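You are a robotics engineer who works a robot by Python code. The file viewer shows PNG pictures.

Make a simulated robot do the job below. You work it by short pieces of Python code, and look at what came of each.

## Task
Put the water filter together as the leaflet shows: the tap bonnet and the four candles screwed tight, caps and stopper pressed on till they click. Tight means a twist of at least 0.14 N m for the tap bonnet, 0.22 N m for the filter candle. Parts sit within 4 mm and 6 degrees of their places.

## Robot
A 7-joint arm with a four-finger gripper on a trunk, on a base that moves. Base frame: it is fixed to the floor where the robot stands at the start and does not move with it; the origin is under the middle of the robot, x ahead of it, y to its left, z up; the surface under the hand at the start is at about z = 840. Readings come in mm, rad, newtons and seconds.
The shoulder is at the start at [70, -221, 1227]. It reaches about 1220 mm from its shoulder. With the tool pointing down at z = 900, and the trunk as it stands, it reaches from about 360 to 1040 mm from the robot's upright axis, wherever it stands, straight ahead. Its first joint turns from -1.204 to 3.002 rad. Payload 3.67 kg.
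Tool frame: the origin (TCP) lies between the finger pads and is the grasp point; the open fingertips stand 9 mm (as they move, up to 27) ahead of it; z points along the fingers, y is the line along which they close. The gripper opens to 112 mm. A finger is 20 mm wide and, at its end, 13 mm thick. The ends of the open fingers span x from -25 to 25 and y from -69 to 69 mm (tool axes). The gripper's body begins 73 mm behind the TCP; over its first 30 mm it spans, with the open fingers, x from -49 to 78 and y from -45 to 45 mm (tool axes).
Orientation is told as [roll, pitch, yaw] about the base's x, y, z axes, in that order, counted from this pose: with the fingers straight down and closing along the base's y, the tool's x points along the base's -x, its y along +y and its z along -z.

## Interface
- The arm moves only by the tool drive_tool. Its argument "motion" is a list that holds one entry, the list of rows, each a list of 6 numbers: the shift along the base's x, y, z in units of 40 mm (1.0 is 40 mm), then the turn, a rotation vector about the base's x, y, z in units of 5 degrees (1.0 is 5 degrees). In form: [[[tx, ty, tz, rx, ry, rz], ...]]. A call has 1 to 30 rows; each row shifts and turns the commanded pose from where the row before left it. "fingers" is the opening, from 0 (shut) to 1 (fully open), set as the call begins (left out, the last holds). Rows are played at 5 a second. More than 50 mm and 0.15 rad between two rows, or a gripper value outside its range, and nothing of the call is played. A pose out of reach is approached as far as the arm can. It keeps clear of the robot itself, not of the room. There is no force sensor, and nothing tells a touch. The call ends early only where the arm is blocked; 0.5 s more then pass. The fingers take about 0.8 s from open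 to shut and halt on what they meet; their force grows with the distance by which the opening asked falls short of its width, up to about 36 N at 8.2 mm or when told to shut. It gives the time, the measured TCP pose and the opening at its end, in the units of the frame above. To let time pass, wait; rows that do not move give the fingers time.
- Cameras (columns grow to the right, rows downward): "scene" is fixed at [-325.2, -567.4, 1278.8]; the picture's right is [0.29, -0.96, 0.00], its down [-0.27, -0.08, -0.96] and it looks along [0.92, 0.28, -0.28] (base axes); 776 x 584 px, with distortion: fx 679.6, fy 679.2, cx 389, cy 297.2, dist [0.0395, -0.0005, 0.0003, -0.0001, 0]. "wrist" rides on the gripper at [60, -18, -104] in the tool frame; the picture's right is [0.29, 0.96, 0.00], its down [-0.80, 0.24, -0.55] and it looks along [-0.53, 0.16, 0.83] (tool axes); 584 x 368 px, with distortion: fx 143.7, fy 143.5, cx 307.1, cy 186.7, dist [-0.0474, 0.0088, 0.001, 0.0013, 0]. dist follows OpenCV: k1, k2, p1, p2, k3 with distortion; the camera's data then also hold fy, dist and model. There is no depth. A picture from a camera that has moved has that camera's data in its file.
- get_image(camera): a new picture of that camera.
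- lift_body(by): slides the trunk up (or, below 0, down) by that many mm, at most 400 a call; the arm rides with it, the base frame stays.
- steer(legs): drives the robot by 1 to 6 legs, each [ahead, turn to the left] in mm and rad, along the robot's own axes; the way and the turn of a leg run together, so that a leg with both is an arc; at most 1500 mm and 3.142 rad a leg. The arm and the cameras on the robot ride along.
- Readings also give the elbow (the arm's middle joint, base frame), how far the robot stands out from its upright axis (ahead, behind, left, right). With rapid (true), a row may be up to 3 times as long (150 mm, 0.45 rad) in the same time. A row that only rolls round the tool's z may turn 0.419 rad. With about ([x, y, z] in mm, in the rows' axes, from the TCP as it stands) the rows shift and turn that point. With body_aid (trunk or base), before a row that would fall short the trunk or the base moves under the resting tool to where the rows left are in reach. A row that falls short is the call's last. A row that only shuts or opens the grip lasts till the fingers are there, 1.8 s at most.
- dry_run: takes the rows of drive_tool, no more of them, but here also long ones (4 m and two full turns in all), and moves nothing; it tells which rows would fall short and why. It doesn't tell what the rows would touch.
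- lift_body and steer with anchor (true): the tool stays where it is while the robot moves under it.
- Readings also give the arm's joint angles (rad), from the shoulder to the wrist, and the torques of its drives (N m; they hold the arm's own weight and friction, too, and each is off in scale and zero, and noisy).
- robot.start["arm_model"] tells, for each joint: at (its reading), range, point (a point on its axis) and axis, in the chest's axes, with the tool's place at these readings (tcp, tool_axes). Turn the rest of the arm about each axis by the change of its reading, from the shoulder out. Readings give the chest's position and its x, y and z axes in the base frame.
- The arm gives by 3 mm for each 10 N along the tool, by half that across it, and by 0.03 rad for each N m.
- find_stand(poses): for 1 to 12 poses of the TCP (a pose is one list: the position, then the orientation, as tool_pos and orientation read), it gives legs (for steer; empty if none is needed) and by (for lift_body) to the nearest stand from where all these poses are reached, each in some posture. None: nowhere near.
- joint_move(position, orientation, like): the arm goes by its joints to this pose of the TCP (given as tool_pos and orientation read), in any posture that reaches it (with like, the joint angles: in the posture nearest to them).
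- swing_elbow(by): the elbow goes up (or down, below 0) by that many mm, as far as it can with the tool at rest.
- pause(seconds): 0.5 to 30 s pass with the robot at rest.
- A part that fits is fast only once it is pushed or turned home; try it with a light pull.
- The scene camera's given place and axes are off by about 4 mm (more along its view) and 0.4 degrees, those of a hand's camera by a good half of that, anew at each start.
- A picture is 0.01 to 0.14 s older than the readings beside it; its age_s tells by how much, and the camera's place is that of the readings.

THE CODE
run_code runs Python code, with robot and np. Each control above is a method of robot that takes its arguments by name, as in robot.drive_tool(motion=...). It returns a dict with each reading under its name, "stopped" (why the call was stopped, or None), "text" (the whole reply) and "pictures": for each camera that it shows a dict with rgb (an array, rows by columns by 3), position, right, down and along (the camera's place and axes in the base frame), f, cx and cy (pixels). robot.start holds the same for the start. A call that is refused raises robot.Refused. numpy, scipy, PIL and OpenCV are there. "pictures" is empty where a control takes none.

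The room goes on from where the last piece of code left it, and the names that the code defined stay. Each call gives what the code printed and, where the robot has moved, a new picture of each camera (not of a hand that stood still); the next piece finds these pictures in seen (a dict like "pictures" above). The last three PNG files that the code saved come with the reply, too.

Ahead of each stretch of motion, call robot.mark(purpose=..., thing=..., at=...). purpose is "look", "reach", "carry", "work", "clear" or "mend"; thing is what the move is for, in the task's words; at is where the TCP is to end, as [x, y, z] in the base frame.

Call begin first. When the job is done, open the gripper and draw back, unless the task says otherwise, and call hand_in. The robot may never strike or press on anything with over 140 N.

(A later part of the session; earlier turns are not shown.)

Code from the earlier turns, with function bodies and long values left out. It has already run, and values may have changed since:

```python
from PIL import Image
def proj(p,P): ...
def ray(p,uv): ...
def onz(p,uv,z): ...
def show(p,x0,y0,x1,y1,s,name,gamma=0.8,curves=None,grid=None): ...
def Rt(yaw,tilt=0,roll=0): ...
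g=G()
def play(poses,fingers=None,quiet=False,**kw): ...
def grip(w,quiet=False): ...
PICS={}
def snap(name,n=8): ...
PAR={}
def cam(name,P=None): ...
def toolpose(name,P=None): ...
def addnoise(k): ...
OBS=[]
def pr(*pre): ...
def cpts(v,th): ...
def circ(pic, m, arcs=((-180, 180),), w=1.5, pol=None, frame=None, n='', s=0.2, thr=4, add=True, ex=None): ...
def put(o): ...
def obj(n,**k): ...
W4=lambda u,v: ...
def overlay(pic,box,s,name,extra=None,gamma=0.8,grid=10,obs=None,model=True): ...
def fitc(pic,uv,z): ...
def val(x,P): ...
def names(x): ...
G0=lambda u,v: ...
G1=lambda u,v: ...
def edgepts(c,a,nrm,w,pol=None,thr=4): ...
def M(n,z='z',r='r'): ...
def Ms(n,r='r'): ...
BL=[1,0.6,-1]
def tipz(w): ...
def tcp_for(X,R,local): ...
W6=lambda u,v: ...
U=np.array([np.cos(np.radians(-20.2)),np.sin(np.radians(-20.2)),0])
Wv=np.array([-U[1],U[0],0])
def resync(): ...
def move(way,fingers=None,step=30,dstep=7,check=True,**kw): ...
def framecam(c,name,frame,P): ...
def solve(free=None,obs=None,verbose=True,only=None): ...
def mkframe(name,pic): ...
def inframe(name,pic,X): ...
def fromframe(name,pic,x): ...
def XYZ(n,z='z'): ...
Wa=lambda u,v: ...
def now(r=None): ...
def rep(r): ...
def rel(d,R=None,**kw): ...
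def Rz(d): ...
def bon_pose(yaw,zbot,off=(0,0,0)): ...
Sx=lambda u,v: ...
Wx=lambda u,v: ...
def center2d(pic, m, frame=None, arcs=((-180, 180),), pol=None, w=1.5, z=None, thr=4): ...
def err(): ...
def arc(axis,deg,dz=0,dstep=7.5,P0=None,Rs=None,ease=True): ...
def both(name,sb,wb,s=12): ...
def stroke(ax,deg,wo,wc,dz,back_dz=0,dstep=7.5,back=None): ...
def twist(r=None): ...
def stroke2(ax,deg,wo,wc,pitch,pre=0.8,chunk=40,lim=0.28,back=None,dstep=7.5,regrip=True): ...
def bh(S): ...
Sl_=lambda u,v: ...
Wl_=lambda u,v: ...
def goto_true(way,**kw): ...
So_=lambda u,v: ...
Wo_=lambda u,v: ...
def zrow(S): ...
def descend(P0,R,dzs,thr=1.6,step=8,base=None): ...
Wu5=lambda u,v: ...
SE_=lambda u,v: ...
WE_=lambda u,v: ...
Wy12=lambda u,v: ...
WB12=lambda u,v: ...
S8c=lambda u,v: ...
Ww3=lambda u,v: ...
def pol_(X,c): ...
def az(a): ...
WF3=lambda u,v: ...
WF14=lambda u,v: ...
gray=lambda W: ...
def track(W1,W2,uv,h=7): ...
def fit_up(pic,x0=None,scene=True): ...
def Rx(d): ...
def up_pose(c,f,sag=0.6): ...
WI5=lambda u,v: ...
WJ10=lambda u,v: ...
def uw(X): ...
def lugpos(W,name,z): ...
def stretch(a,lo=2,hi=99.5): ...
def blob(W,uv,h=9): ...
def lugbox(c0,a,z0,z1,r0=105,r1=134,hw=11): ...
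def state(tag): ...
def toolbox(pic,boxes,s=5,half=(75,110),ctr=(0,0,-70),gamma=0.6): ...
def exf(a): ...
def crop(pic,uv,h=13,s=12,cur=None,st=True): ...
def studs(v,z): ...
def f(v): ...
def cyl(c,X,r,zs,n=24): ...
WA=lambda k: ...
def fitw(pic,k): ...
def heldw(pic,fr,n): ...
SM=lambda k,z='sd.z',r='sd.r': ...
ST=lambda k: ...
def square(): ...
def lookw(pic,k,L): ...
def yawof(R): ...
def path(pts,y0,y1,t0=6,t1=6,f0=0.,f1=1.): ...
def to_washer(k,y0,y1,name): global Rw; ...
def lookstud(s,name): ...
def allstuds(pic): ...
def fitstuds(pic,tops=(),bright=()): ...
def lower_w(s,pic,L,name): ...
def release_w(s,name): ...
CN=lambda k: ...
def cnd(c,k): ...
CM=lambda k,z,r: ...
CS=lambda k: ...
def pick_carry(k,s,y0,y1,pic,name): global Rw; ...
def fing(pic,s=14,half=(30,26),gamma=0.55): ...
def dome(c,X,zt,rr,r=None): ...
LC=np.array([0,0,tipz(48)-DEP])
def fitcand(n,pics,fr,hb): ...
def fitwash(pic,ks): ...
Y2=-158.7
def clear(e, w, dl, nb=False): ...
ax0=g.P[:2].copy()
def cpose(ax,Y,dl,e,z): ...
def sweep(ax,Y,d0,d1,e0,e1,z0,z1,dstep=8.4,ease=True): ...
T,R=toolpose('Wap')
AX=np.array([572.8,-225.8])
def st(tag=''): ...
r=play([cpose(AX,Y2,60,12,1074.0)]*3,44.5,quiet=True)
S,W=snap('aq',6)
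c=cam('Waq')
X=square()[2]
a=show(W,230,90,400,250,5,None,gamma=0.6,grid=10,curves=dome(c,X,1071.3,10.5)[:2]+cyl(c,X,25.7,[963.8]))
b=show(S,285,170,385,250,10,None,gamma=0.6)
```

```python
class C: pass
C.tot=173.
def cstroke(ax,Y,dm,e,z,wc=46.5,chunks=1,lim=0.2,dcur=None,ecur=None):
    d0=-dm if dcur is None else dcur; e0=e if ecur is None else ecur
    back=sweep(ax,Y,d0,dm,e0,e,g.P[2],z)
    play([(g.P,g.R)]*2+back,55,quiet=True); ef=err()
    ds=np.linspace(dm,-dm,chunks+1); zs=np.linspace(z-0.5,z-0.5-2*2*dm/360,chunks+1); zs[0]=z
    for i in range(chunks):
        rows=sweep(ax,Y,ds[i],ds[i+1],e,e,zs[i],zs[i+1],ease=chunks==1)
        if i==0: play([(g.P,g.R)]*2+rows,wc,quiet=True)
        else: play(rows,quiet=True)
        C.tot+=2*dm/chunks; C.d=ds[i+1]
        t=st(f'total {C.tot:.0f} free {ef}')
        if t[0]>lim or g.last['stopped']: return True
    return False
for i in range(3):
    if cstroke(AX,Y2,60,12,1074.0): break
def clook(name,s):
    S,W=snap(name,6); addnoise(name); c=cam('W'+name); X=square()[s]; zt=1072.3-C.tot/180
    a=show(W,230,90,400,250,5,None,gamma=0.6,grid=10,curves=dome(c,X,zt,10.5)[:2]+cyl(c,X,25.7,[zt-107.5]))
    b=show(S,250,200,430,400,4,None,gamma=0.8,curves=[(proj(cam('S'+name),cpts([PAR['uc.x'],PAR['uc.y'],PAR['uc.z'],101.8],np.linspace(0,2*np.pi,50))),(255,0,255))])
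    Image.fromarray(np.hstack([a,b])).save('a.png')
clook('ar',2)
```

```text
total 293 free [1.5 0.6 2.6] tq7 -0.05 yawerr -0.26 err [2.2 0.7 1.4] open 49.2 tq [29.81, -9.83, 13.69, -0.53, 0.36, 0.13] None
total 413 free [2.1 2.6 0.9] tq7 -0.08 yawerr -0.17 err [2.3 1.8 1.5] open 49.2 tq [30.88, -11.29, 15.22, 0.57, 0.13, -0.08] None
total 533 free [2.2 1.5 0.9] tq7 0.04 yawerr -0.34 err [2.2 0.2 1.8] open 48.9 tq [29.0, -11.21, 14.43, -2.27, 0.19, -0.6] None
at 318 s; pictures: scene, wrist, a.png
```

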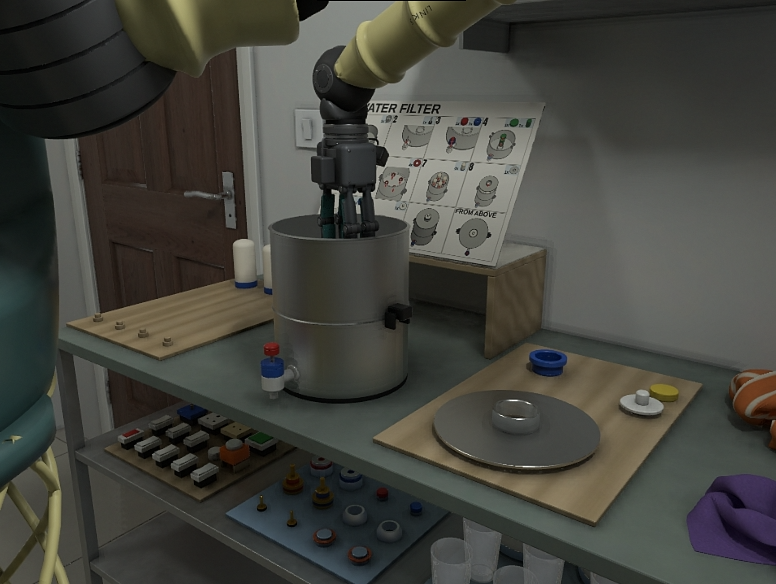

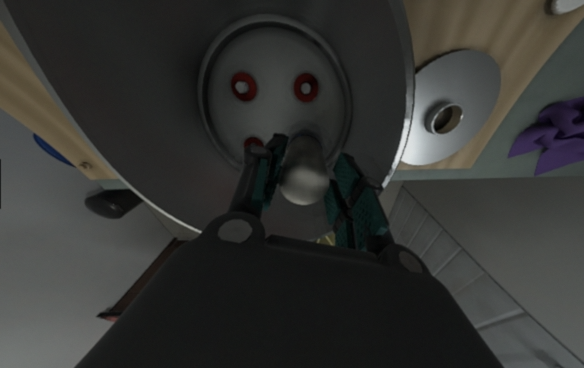

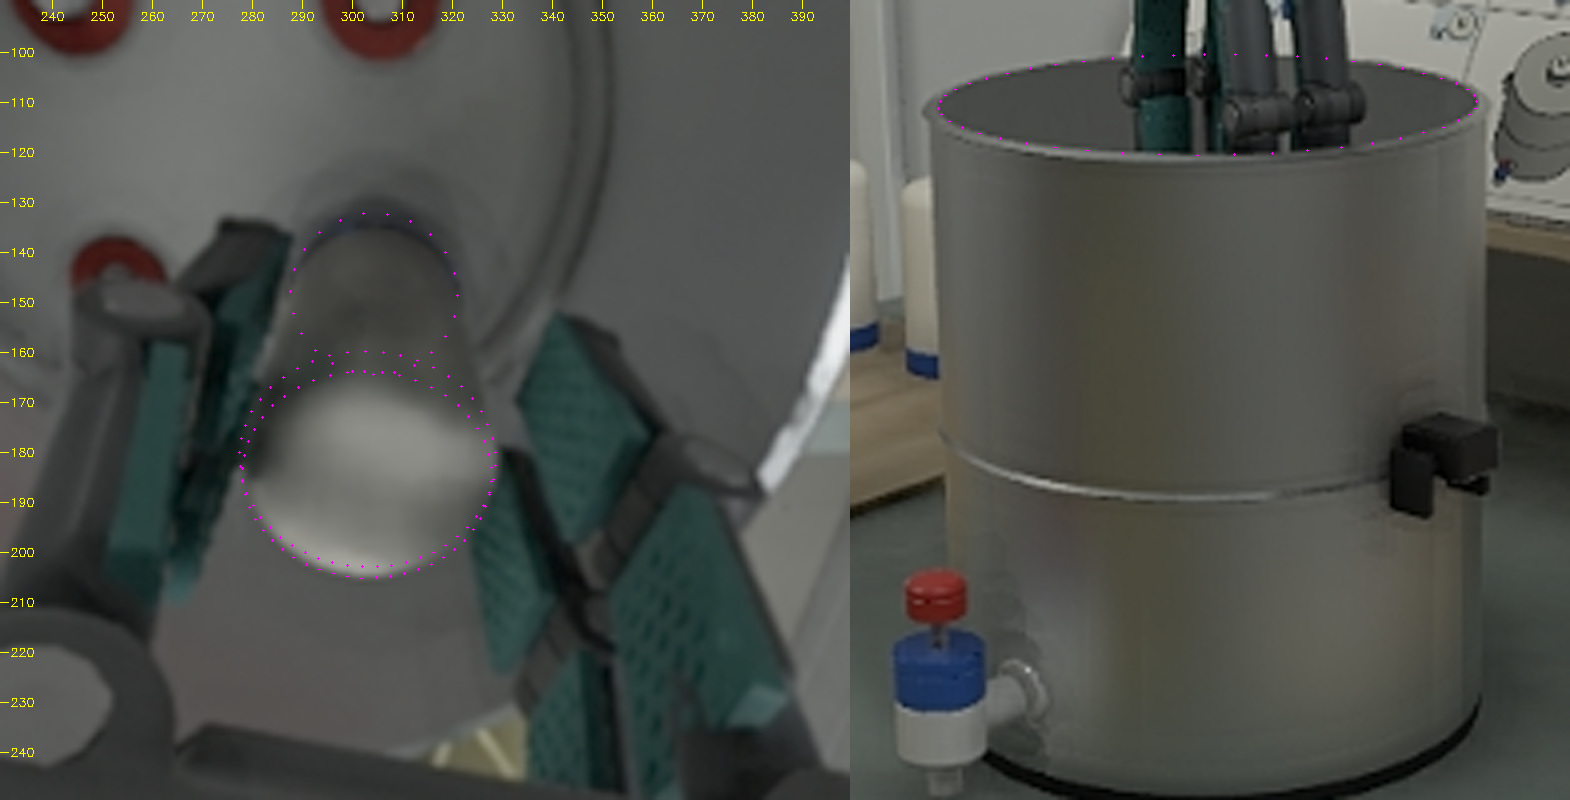

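```python
AX=np.array([572.5,-226.2])
for i in range(3):
    if cstroke(AX,Y2,60,12,1073.6): break
clook('as',2)
Image.fromarray(np.vstack([show(PICS[k],265,295,415,335,9,None) for k in ('SQ','Sar','Sas')])).save('b.png')
```

```text
total 653 free [1.5 1.9 1.9] tq7 -0.2 yawerr -0.05 err [1.5 0.8 2. ] open 49.1 tq [30.44, -9.65, 13.32, -1.83, 0.01, 0.79] None
total 773 free [1.8 0.8 2.2] tq7 -0.1 yawerr -0.11 err [1.2 0.4 2.7] open 49.0 tq [30.28, -10.97, 13.8, -1.62, 0.2, 0.36] None
total 893 free [1.4 1.  2.6] tq7 -0.06 yawerr -0.06 err [2.3 0.9 3.2] open 48.6 tq [29.5, -10.74, 14.18, -0.58, 0.33, 0.22] None
at 343 s; pictures: scene, wrist, a.png, b.png
```

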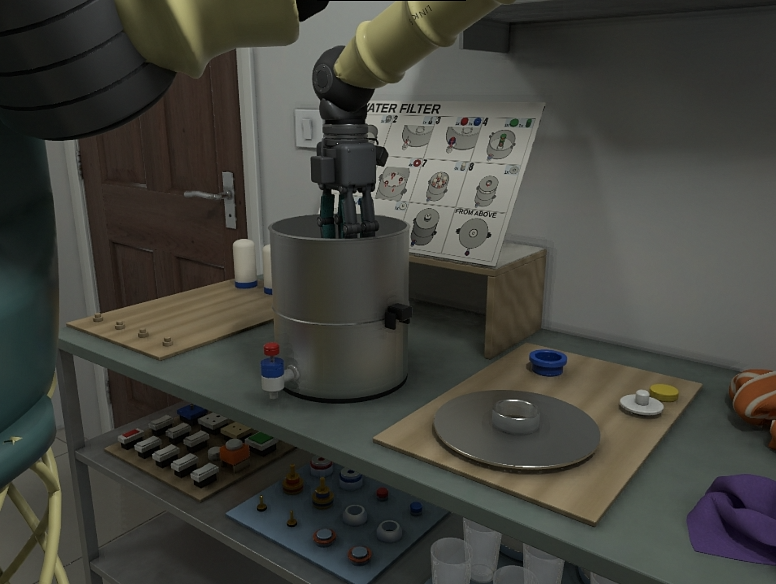

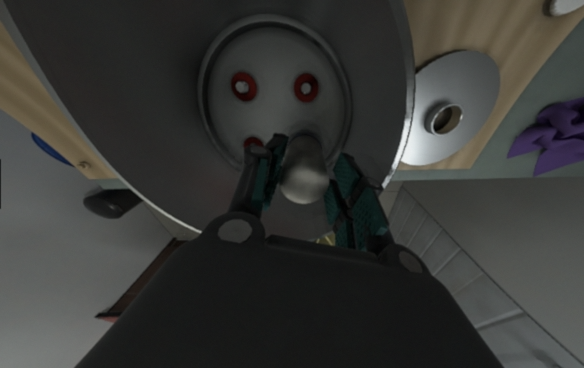

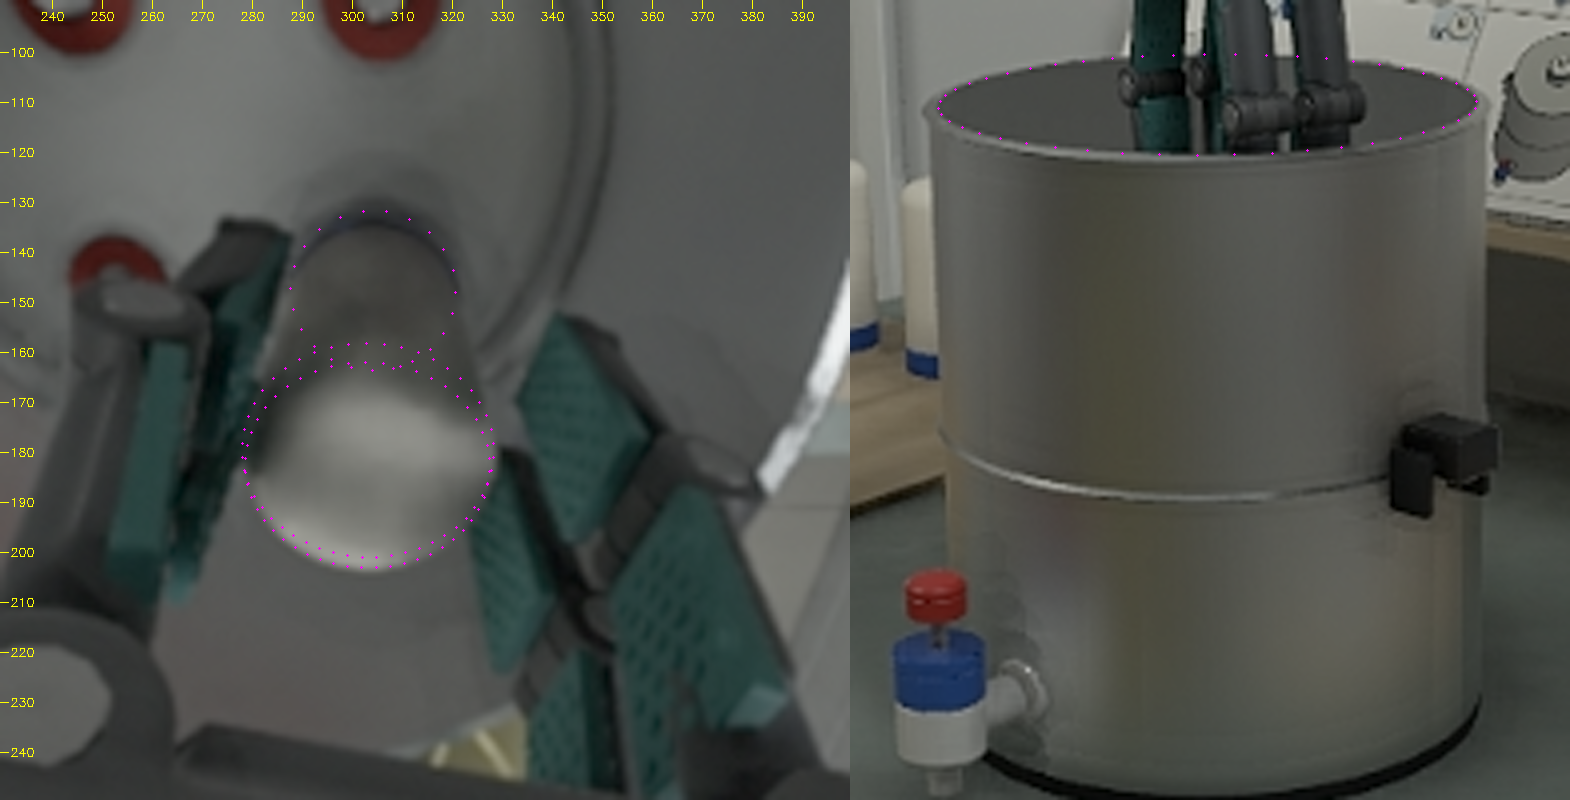

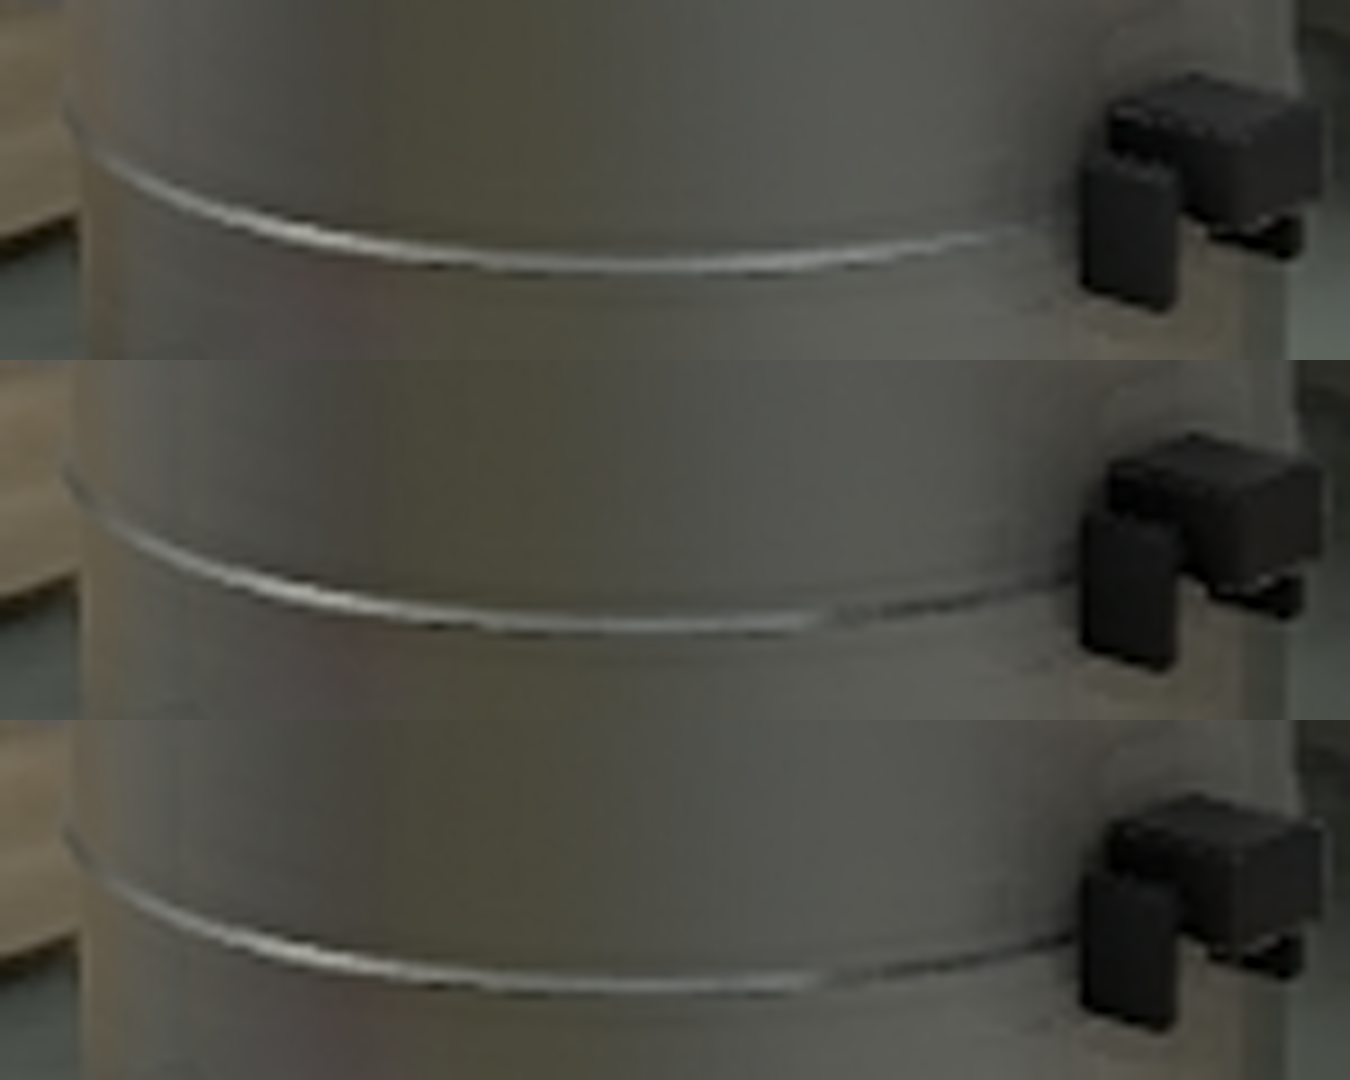

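```python
hit=cstroke(AX,Y2,60,12,1072.3,chunks=2)
if not hit: hit=cstroke(AX,Y2,60,12,1072.0,chunks=4)
print(hit,C.d)
clook('at',2)
```

```text
total 953 free [2.6 1.4 1.7] tq7 -0.01 yawerr -0.23 err [2.2 1.  2.1] open 49.1 tq [30.75, -10.42, 14.8, -0.54, 0.1, 0.85] None
total 1013 free [2.6 1.4 1.7] tq7 -0.13 yawerr -0.04 err [2.8 0.8 1.8] open 49.1 tq [29.47, -11.29, 15.34, -1.88, 0.19, 0.47] None
total 1043 free [2.5 1.5 3.5] tq7 0.06 yawerr -0.11 err [2.5 1.5 3. ] open 49.2 tq [29.89, -9.8, 14.57, -0.31, 0.53, 0.6] None
total 1073 free [2.5 1.5 3.5] tq7 -0.12 yawerr -0.18 err [2.8 1.8 2.6] open 49.2 tq [31.95, -10.12, 16.84, -0.08, 0.24, 0.14] None
total 1103 free [2.5 1.5 3.5] tq7 0.3 yawerr 0.31 err [3.3 1.4 2.3] open 49.2 tq [31.32, -10.63, 15.28, -2.41, -0.24, 0.59] None
True -30.0
at 361 s; pictures: scene, wrist, a.png
```

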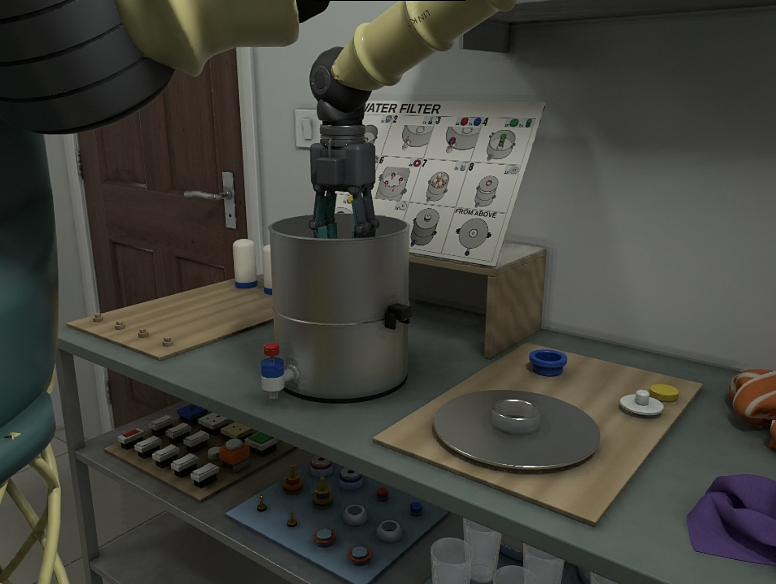

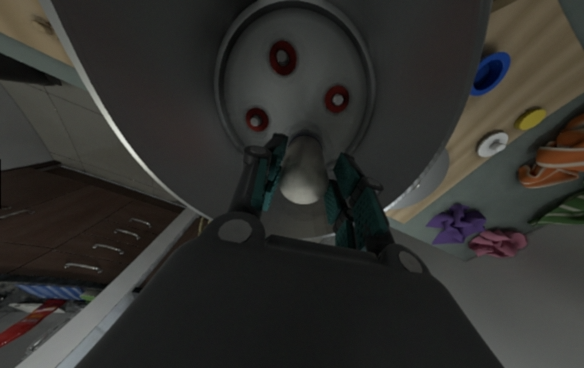

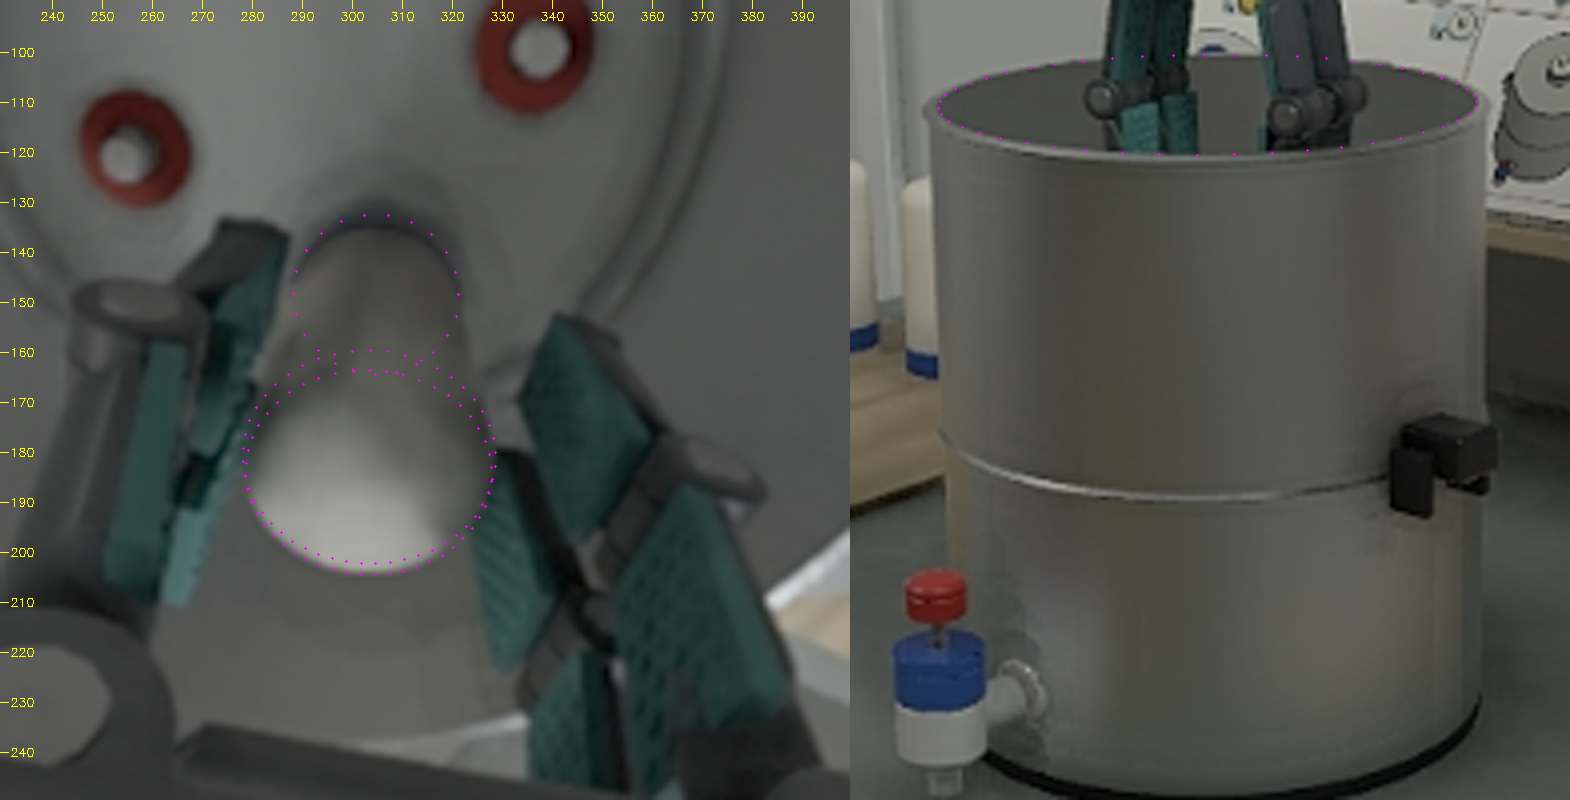

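```python
def tighten(ax,Y,e,wc=42.0,step=4,n=4,goal=0.45,y0=-0.15):
    z=g.P[2]; grip(wc,quiet=True); st('firm')
    for i in range(n):
        C.d-=step; play([cpose(ax,Y,C.d,e,z)],quiet=True); t=st(f'd={C.d}')
        est=(t[0]+0.03+(t[1]-y0)/1.72)/2; print('   twist about',round(est,2))
        if est>goal: break
tighten(AX,Y2,12,n=3)
clook('au',2)
Image.fromarray(np.hstack([np.vstack([show(PICS[k],255,335,310,405,5,None) for k in ('SQ','Sau')]),np.vstack([show(PICS[k],370,280,425,350,5,None) for k in ('SQ','Sau')])])).save('b.png')
```

```text
firm tq7 0.48 yawerr 0.23 err [3.3 1.4 2.3] open 49.2 tq [31.36, -9.99, 14.69, -0.36, 0.15, -0.03] None
d=-34.0 tq7 0.68 yawerr 1.44 err [1.8 1.5 2.6] open 49.2 tq [29.99, -8.48, 13.77, -0.36, 0.68, 0.46] None
   twist about 0.82
at 362 s; pictures: scene, wrist, a.png, b.png
```

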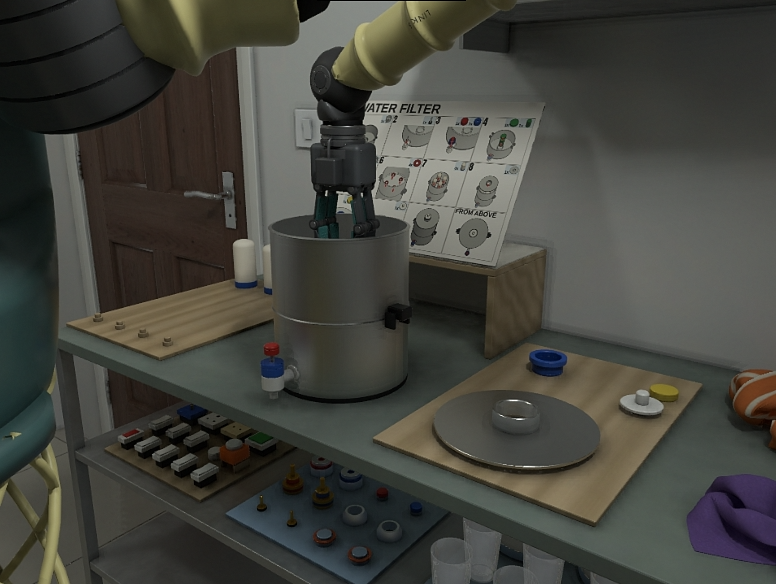

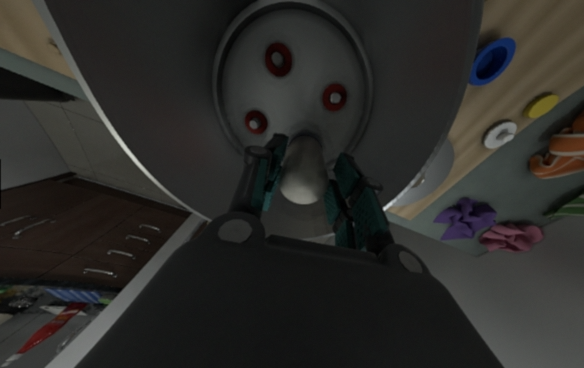

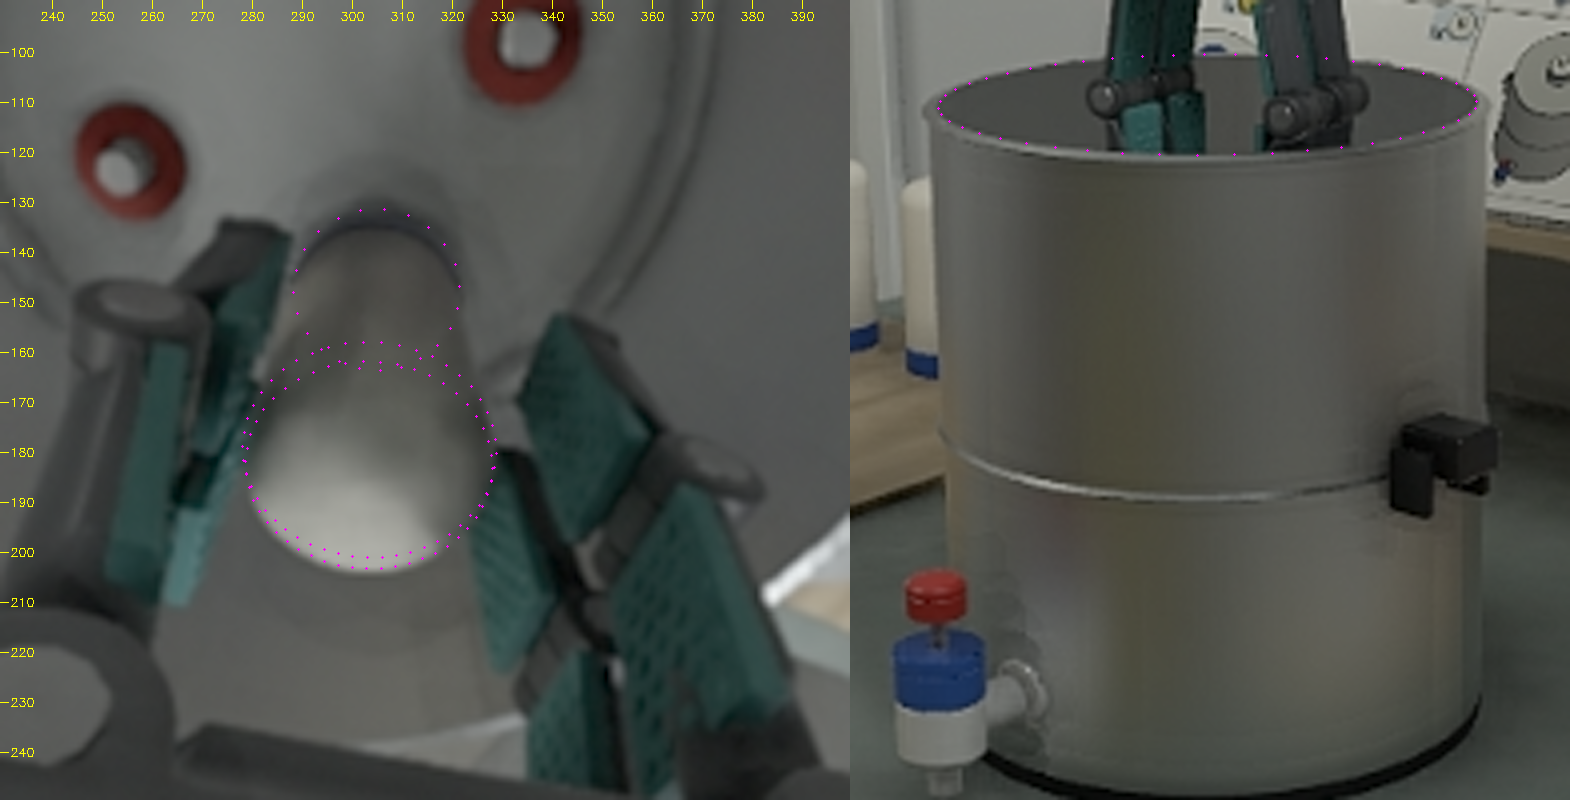

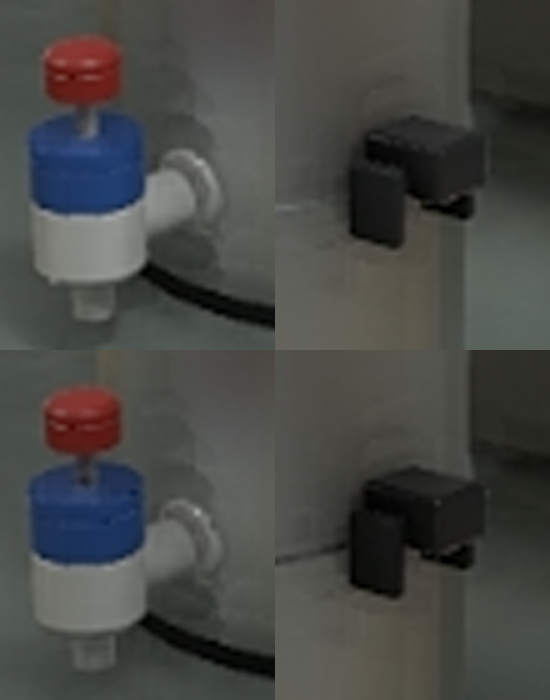

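```python
OBS[:]=[o for o in OBS if not(o['n'].startswith('cn') and o['pic']=='SE')]
for it in range(3):
    for pic in ('Wak','Wal'):
        for k in (1,2,3):
            circ(pic,CM(k,'cn.zb','cn.rb'),((-65,65),),pol=BL,w=3,n=f'cn{k}b',thr=2); circ(pic,CM(k,'cn.zr','cn.r'),((-60,60),),pol=-1,w=3,n=f'cn{k}r',thr=2)
    solve(only=['ak','al'],verbose=it==2)
pr('cn'); print([uw(np.r_[CN(k),0]) for k in range(4)])
cS=cam('SQ')
def onu(c,uv,u):
    v=ray(c,[uv])[0]; t=(u-c['position']@U)/(v@U); X=c['position']+t*v; return X.round(0),round(X@U),round(X@Wv)
print('shelf corner',onu(cS,(434,8),835),'bracket',onu(cS,(510,52),1075))
for u in (990,1030,1070): print('leaflet top left',onu(cS,(356,101),u),'top right',onu(cS,(545,102),u))
print('switches',onu(cS,(310,128),1070),onu(cS,(345,128),1070))
show(PICS['Wak'],404,130,584,368,4,'a.png',gamma=0.6,grid=10)
show(PICS['SA'],280,80,400,300,5,'b.png',grid=10)
```

```text
Wak:cn1b 0.09; Wak:cn1r 0.13; Wak:cn2b 0.08; Wak:cn2r 0.18; Wak:cn3b 0.56; Wak:cn3r 0.14; Wal:cn1b 0.10; Wal:cn1r 0.30; Wal:cn2b 0.08; Wal:cn2r 0.30; Wal:cn3b 0.61; Wal:cn3r 0.22
cn.r=24.91±0.07  cn.rb=25.84±0.09  cn.zr=859.46±0.39  cn.zt=954.00±300.00  cn.rt=15.00±300.00  cn0.x=811.29±0.23  cn0.y=317.97±0.23  cn1.x=1038.41±0.35  cn1.y=190.33±0.29  cn2.x=1013.79±0.37  cn2.y=103.04±0.32  cn3.x=994.66±0.42  cn3.y=22.89±0.39  cn.zb=846.43±0.39  cn.h=13.84±0.15
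[[-27.0, 552.5], [231.6, 520.5], [241.9, 430.4], [254.6, 349.0]]
shelf corner (array([ 776., -309., 1402.]), 835, -23) bracket (array([ 998., -401., 1349.]), 1075, -31)
leaflet top left (array([1020.,  -94., 1262.]), 990, 264) top right (array([ 879., -479., 1263.]), 990, -146)
leaflet top left (array([1069.,  -77., 1261.]), 1030, 297) top right (array([ 923., -475., 1263.]), 1030, -127)
leaflet top left (array([1118.,  -59., 1260.]), 1070, 330) top right (array([ 967., -472., 1262.]), 1070, -109)
switches (array([1166.,   71., 1199.]), 1070, 469) (array([1130.,  -29., 1203.]), 1070, 363)
at 362 s; pictures: a.png, b.png
```

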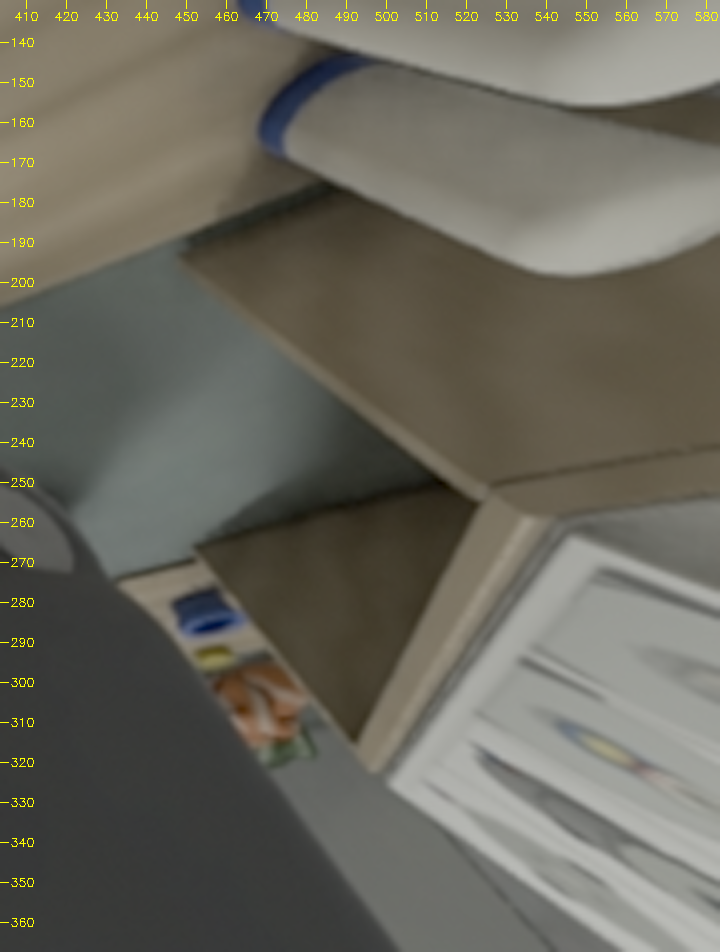

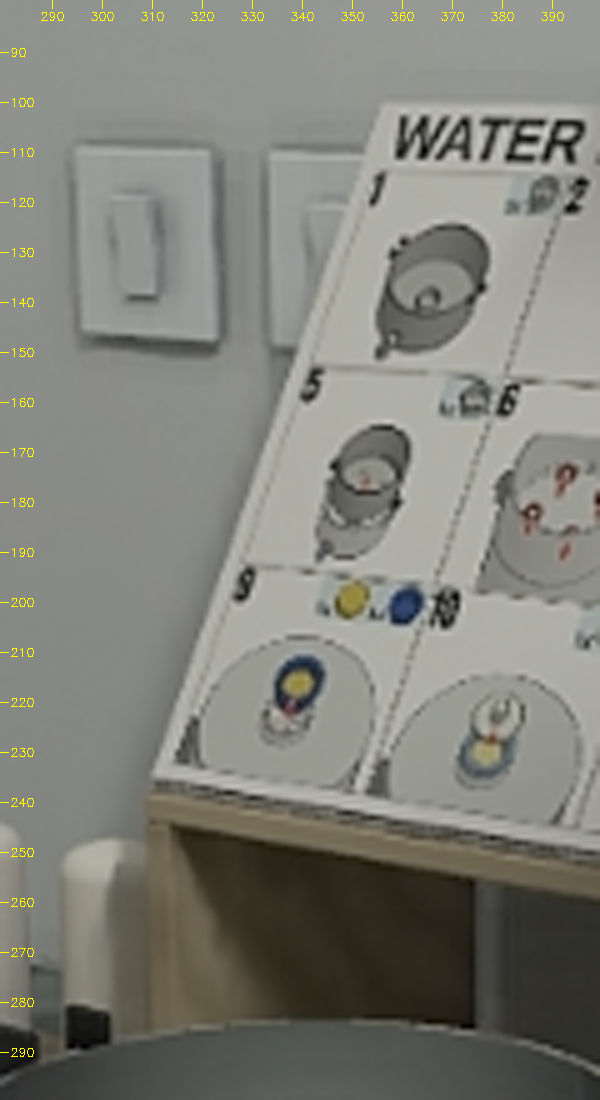

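```python
c=cam('Wak'); X=onz(c,[(448.5,193)],840)[0]; print('stand corner',X,X@U,X@Wv)
def leave_candle(to):
    robot.mark(purpose='clear',thing='filter candle',at=[round(g.P[0]),round(g.P[1]),1135])
    play([(g.P,g.R)]*2+[(g.P+[0,0,z],g.R) for z in (6,18,36,56)],55,quiet=True)
Rc=Rt(-110.2,0); Pc=tcp_for(np.r_[CN(3),953.7],Rc,LC); print(Pc)
leave_candle(Pc)
S,W=snap('av',6); addnoise('av')
robot.mark(purpose='reach',thing='filter candle',at=Pc.round().tolist())
pts=[[610,-190,1152],[720,-30,1150],Pc-U*130+Wv*12+[0,0,125],Pc-U*25+Wv*3+[0,0,66],Pc+[0,0,42]]
goto_true(path(pts,-192.7,-110.2,t0=0,t1=0,f1=0.72),fingers=64,step=38)
S,W=snap('aw',8); addnoise('aw')
c=cam('Waw')
show(W,220,90,400,260,5,'a.png',gamma=0.7,grid=10,curves=dome(c,CN(3),953.7,10.5)+cyl(c,CN(3),25.7,[846.1]))
```

```text
stand corner [912.4 -28.  840. ] 865.9267855747945 288.8151849742415
[994.7  22.9 958. ]
t 368.6 pos [994.6  23.9 998.2] err [1.5 1.4 1.7] rot err [-0.3, -0.18, -0.0] open 63.4 stopped None
   q [1.599, 0.058, 1.154, 0.724, 1.901, 1.321, -0.597] tq [55.03, 1.27, 10.94, -4.03, -0.14, 0.24, 0.17] elbow [592.9, -217.4, 1329.5] chest z 1328.3
at 369 s; pictures: scene, wrist, a.png
```

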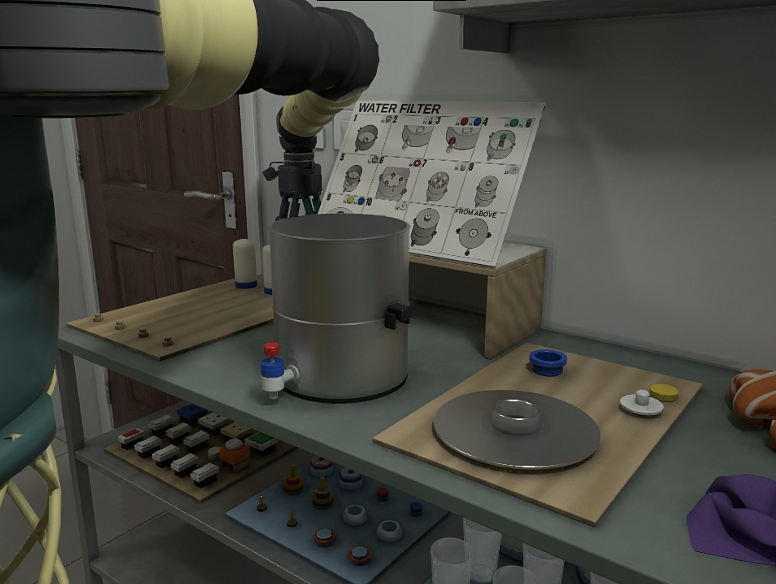

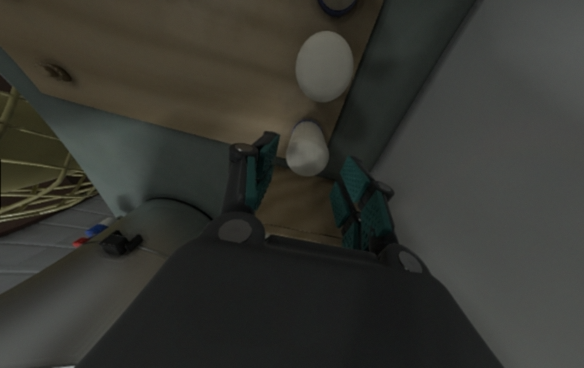

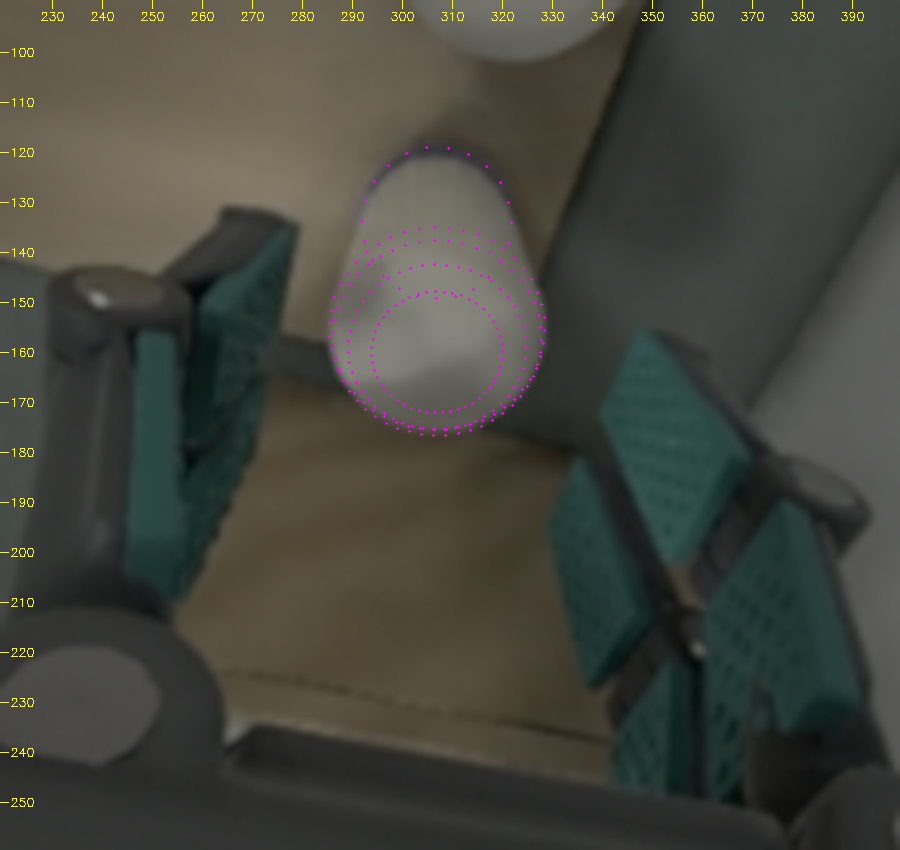

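```python
show(PICS['Waw'],60,195,200,290,8,'b.png',gamma=0.45)
def grab_candle(k,pic,name):
    T,R=toolpose(pic); Pc=tcp_for(np.r_[CN(k),953.7],Rc,LC); d=Pc-T; print(d)
    rel(d,step=18,quiet=True); r=grip(42.5)
    if not 46.5<r['opening']<50: raise RuntimeError('grip')
    S,W=snap(name,4); addnoise(name); T,R=toolpose('W'+name); print('axis in tool',R.T@(np.r_[CN(k),953.7]-T)); return T[2]-846.6
HB=grab_candle(3,'Waw','ax'); print(HB)
tg=square()[0]
robot.mark(purpose='carry',thing='filter candle',at=[round(tg[0]),round(tg[1]),1076])
P=now()[0]
pts=[P+[0,0,20],P-U*60+Wv*10+[0,0,75],P-U*190+Wv*10+[0,0,190],[725,-30,1228],[tg[0]+4,tg[1]+15,1230],[tg[0],tg[1],1105+HB]]
goto_true(path(pts,-110.2,-158.7+26,t0=0,t1=0,f0=0.35,f1=0.95),step=36)
def over_stud(name,fr,n,washers):
    S,W=snap(name,8); addnoise(name); mkframe(fr,'W'+name)
    if washers: fitwash('W'+name,washers)
    L=fitcand(n,[name],fr,HB); print('bottom in tool',L); pr(f'n{name}p')
    ob=[o for o in OBS if o['pic'][1:]==name]; c=cam('W'+name); u=proj(cam('S'+name),[fromframe(fr,'W'+name,XYZ(n))])[0]
    a=overlay('W'+name,(210,40,410,235),4,None,gamma=0.6,obs=ob,extra=sum([cyl(c,ST(k),4.9,[0,PAR['sd.z']])[1:] for k in range(4)],[])+cyl(c,XYZ('uc'),101.8,[PAR['uc.z']],n=90)); b=overlay('S'+name,(u[0]-35,u[1]-50,u[0]+35,u[1]+16),12,None,obs=ob)
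    Image.fromarray(np.hstack([a[:780],b[:780]])).save('a.png'); return L
L1=over_stud('ay','c1','hc1',())
```

```text
[  0.1  -1.  -40.2]
t 371.0 pos [994.9  24.1 958.1] err [1.7 2.5 1.8] rot err [-0.43, -0.25, -0.11] open 48.1 stopped None
   q [1.55, 0.038, 1.145, 0.681, 1.887, 1.292, -0.613] tq [55.45, -0.13, 11.32, -4.09, 0.37, 0.0, -0.1] elbow [590.8, -210.4, 1302.2] chest z 1328.4
axis in tool [-1.2  0.1  4.4]
111.54013327032442
t 376.0 pos [ 679.7 -184.4 1217. ] err [2.1 1.7 2.2] rot err [-0.28, -0.36, -0.07] open 48.1 stopped None
   q [2.138, 0.799, 1.086, 1.96, 1.901, 1.381, 0.209] tq [36.7, -7.47, 18.64, -5.07, -0.1, 0.3, 0.01] elbow [402.6, -572.2, 1520.1] chest z 1327.1
Way:hc1r 0.13; Say:hc1b 0.12; Say:hc1r 0.14; Say:hc1s 0.11
bottom in tool [ -0.4  -1.  111.8]
nayp0=-0.03±0.47  nayp1=0.04±0.31  nayp2=0.03±0.49
at 376 s; pictures: scene, wrist, b.png, a.png
```

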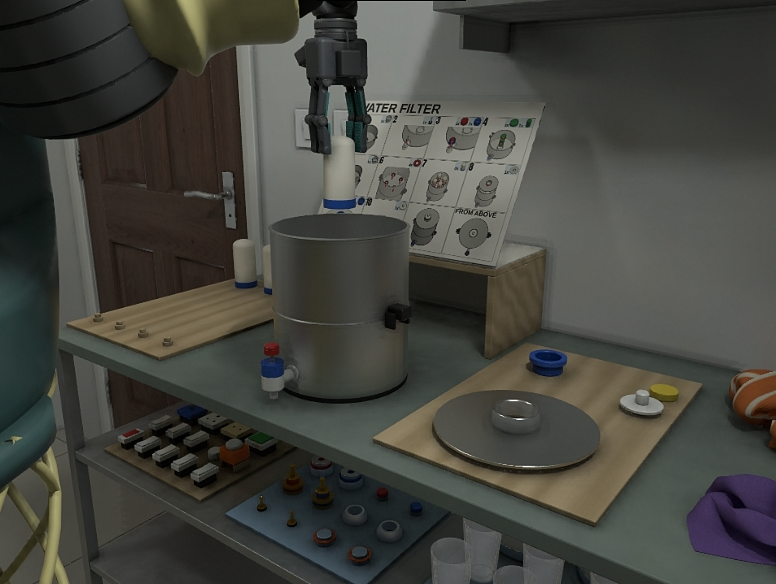

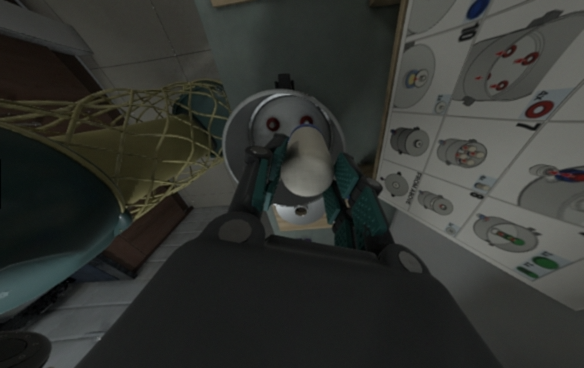

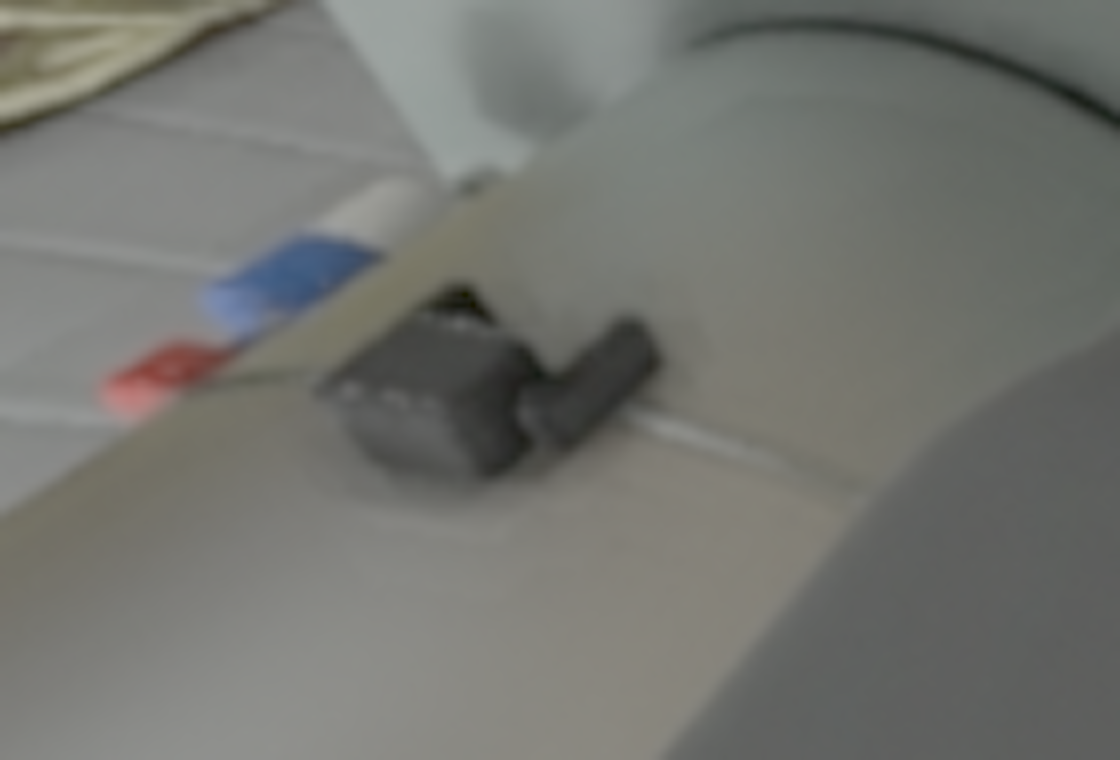

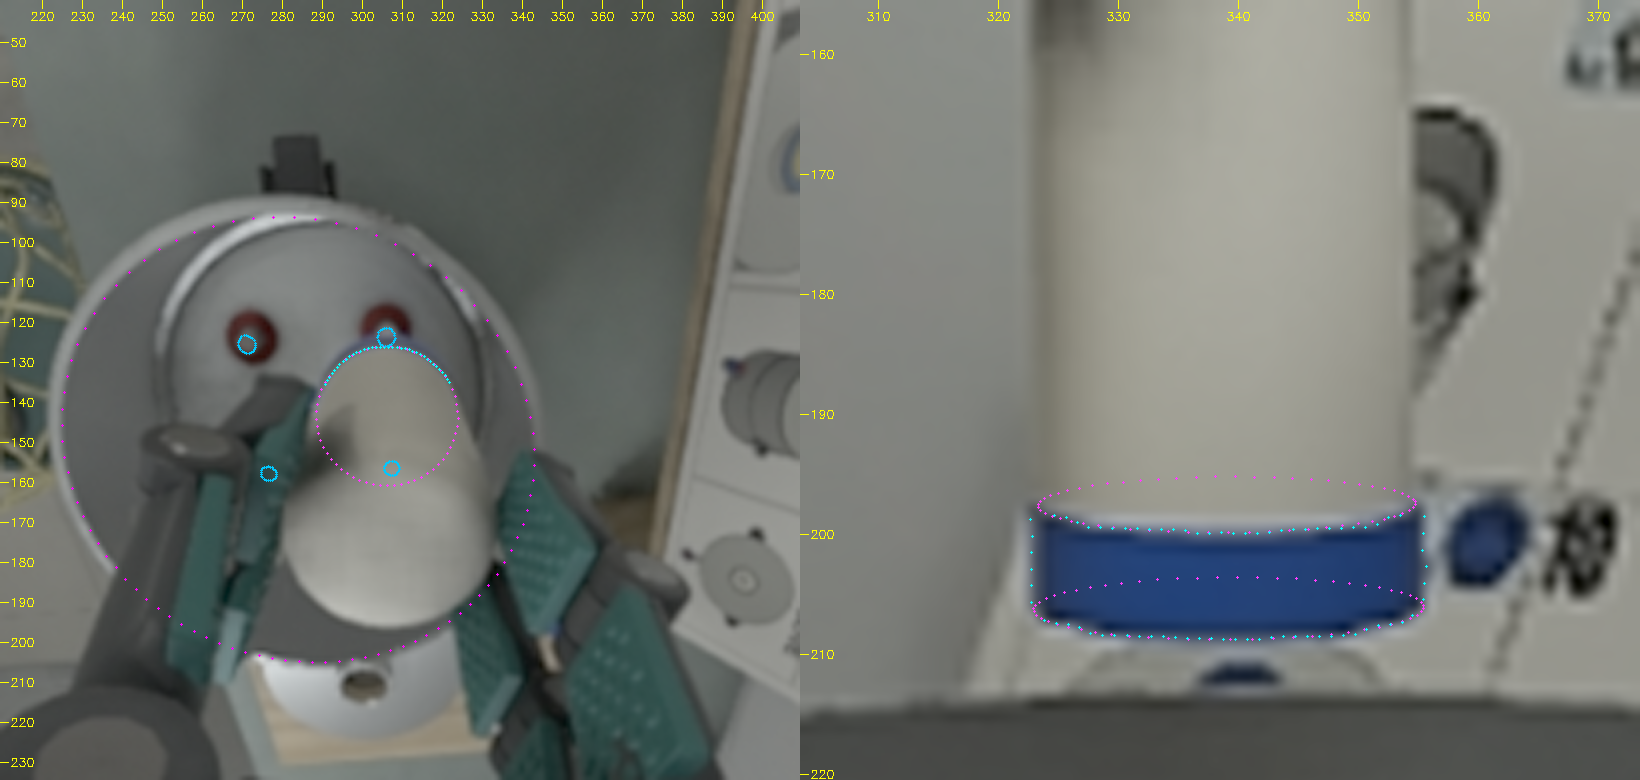

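```python
fitwash('Way',(1,))
def lower_c(s,pic,L,name,washers,fr,n):
    T,R=toolpose(pic); B=T+R@L; d=square()[s]+[0,0,4.5]-B; print(d)
    rel(d,step=28)
    S,W=snap(name,6); addnoise(name); p='W'+name
    if washers: fitwash(p,washers)
    T,R=toolpose(p); c=cam(p); print('bottom',T+R@L,'stud',square()[s]); pr(f'n{name}p')
    overlay(p,(170,10,440,240),4,'a.png',gamma=0.6,obs=[o for o in OBS if o['pic']==p],extra=sum([cyl(c,ST(k),4.9,[0,PAR['sd.z']])[1:] for k in range(4)],[])+cyl(c,XYZ('uc'),101.8,[PAR['uc.z']],n=120))
lower_c(0,'Way',L1,'az',(),'c1','hc1')
```

```text
Way:hc1r 0.13; Say:hc1b 0.12; Say:hc1r 0.14; Say:hc1s 0.11; Way:wz1 0.39
[   0.2    1.  -129.9]
t 378.3 pos [ 679.2 -185.2 1087.1] err [ 1.3 -0.1  2.2] rot err [-0.28, -0.34, -0.11] open 48.1 stopped None
   q [1.988, 0.784, 1.005, 1.986, 1.735, 1.223, 0.267] tq [37.73, -5.97, 18.15, -2.81, 0.1, 0.38, 0.02] elbow [433.8, -565.4, 1470.1] chest z 1330.2
bottom [ 678.8 -185.4  975.4] stud [ 679.4 -183.6  971. ]
nazp0=0.00±0.00  nazp1=0.00±0.00  nazp2=0.00±0.00
at 378 s; pictures: scene, wrist, a.png
```

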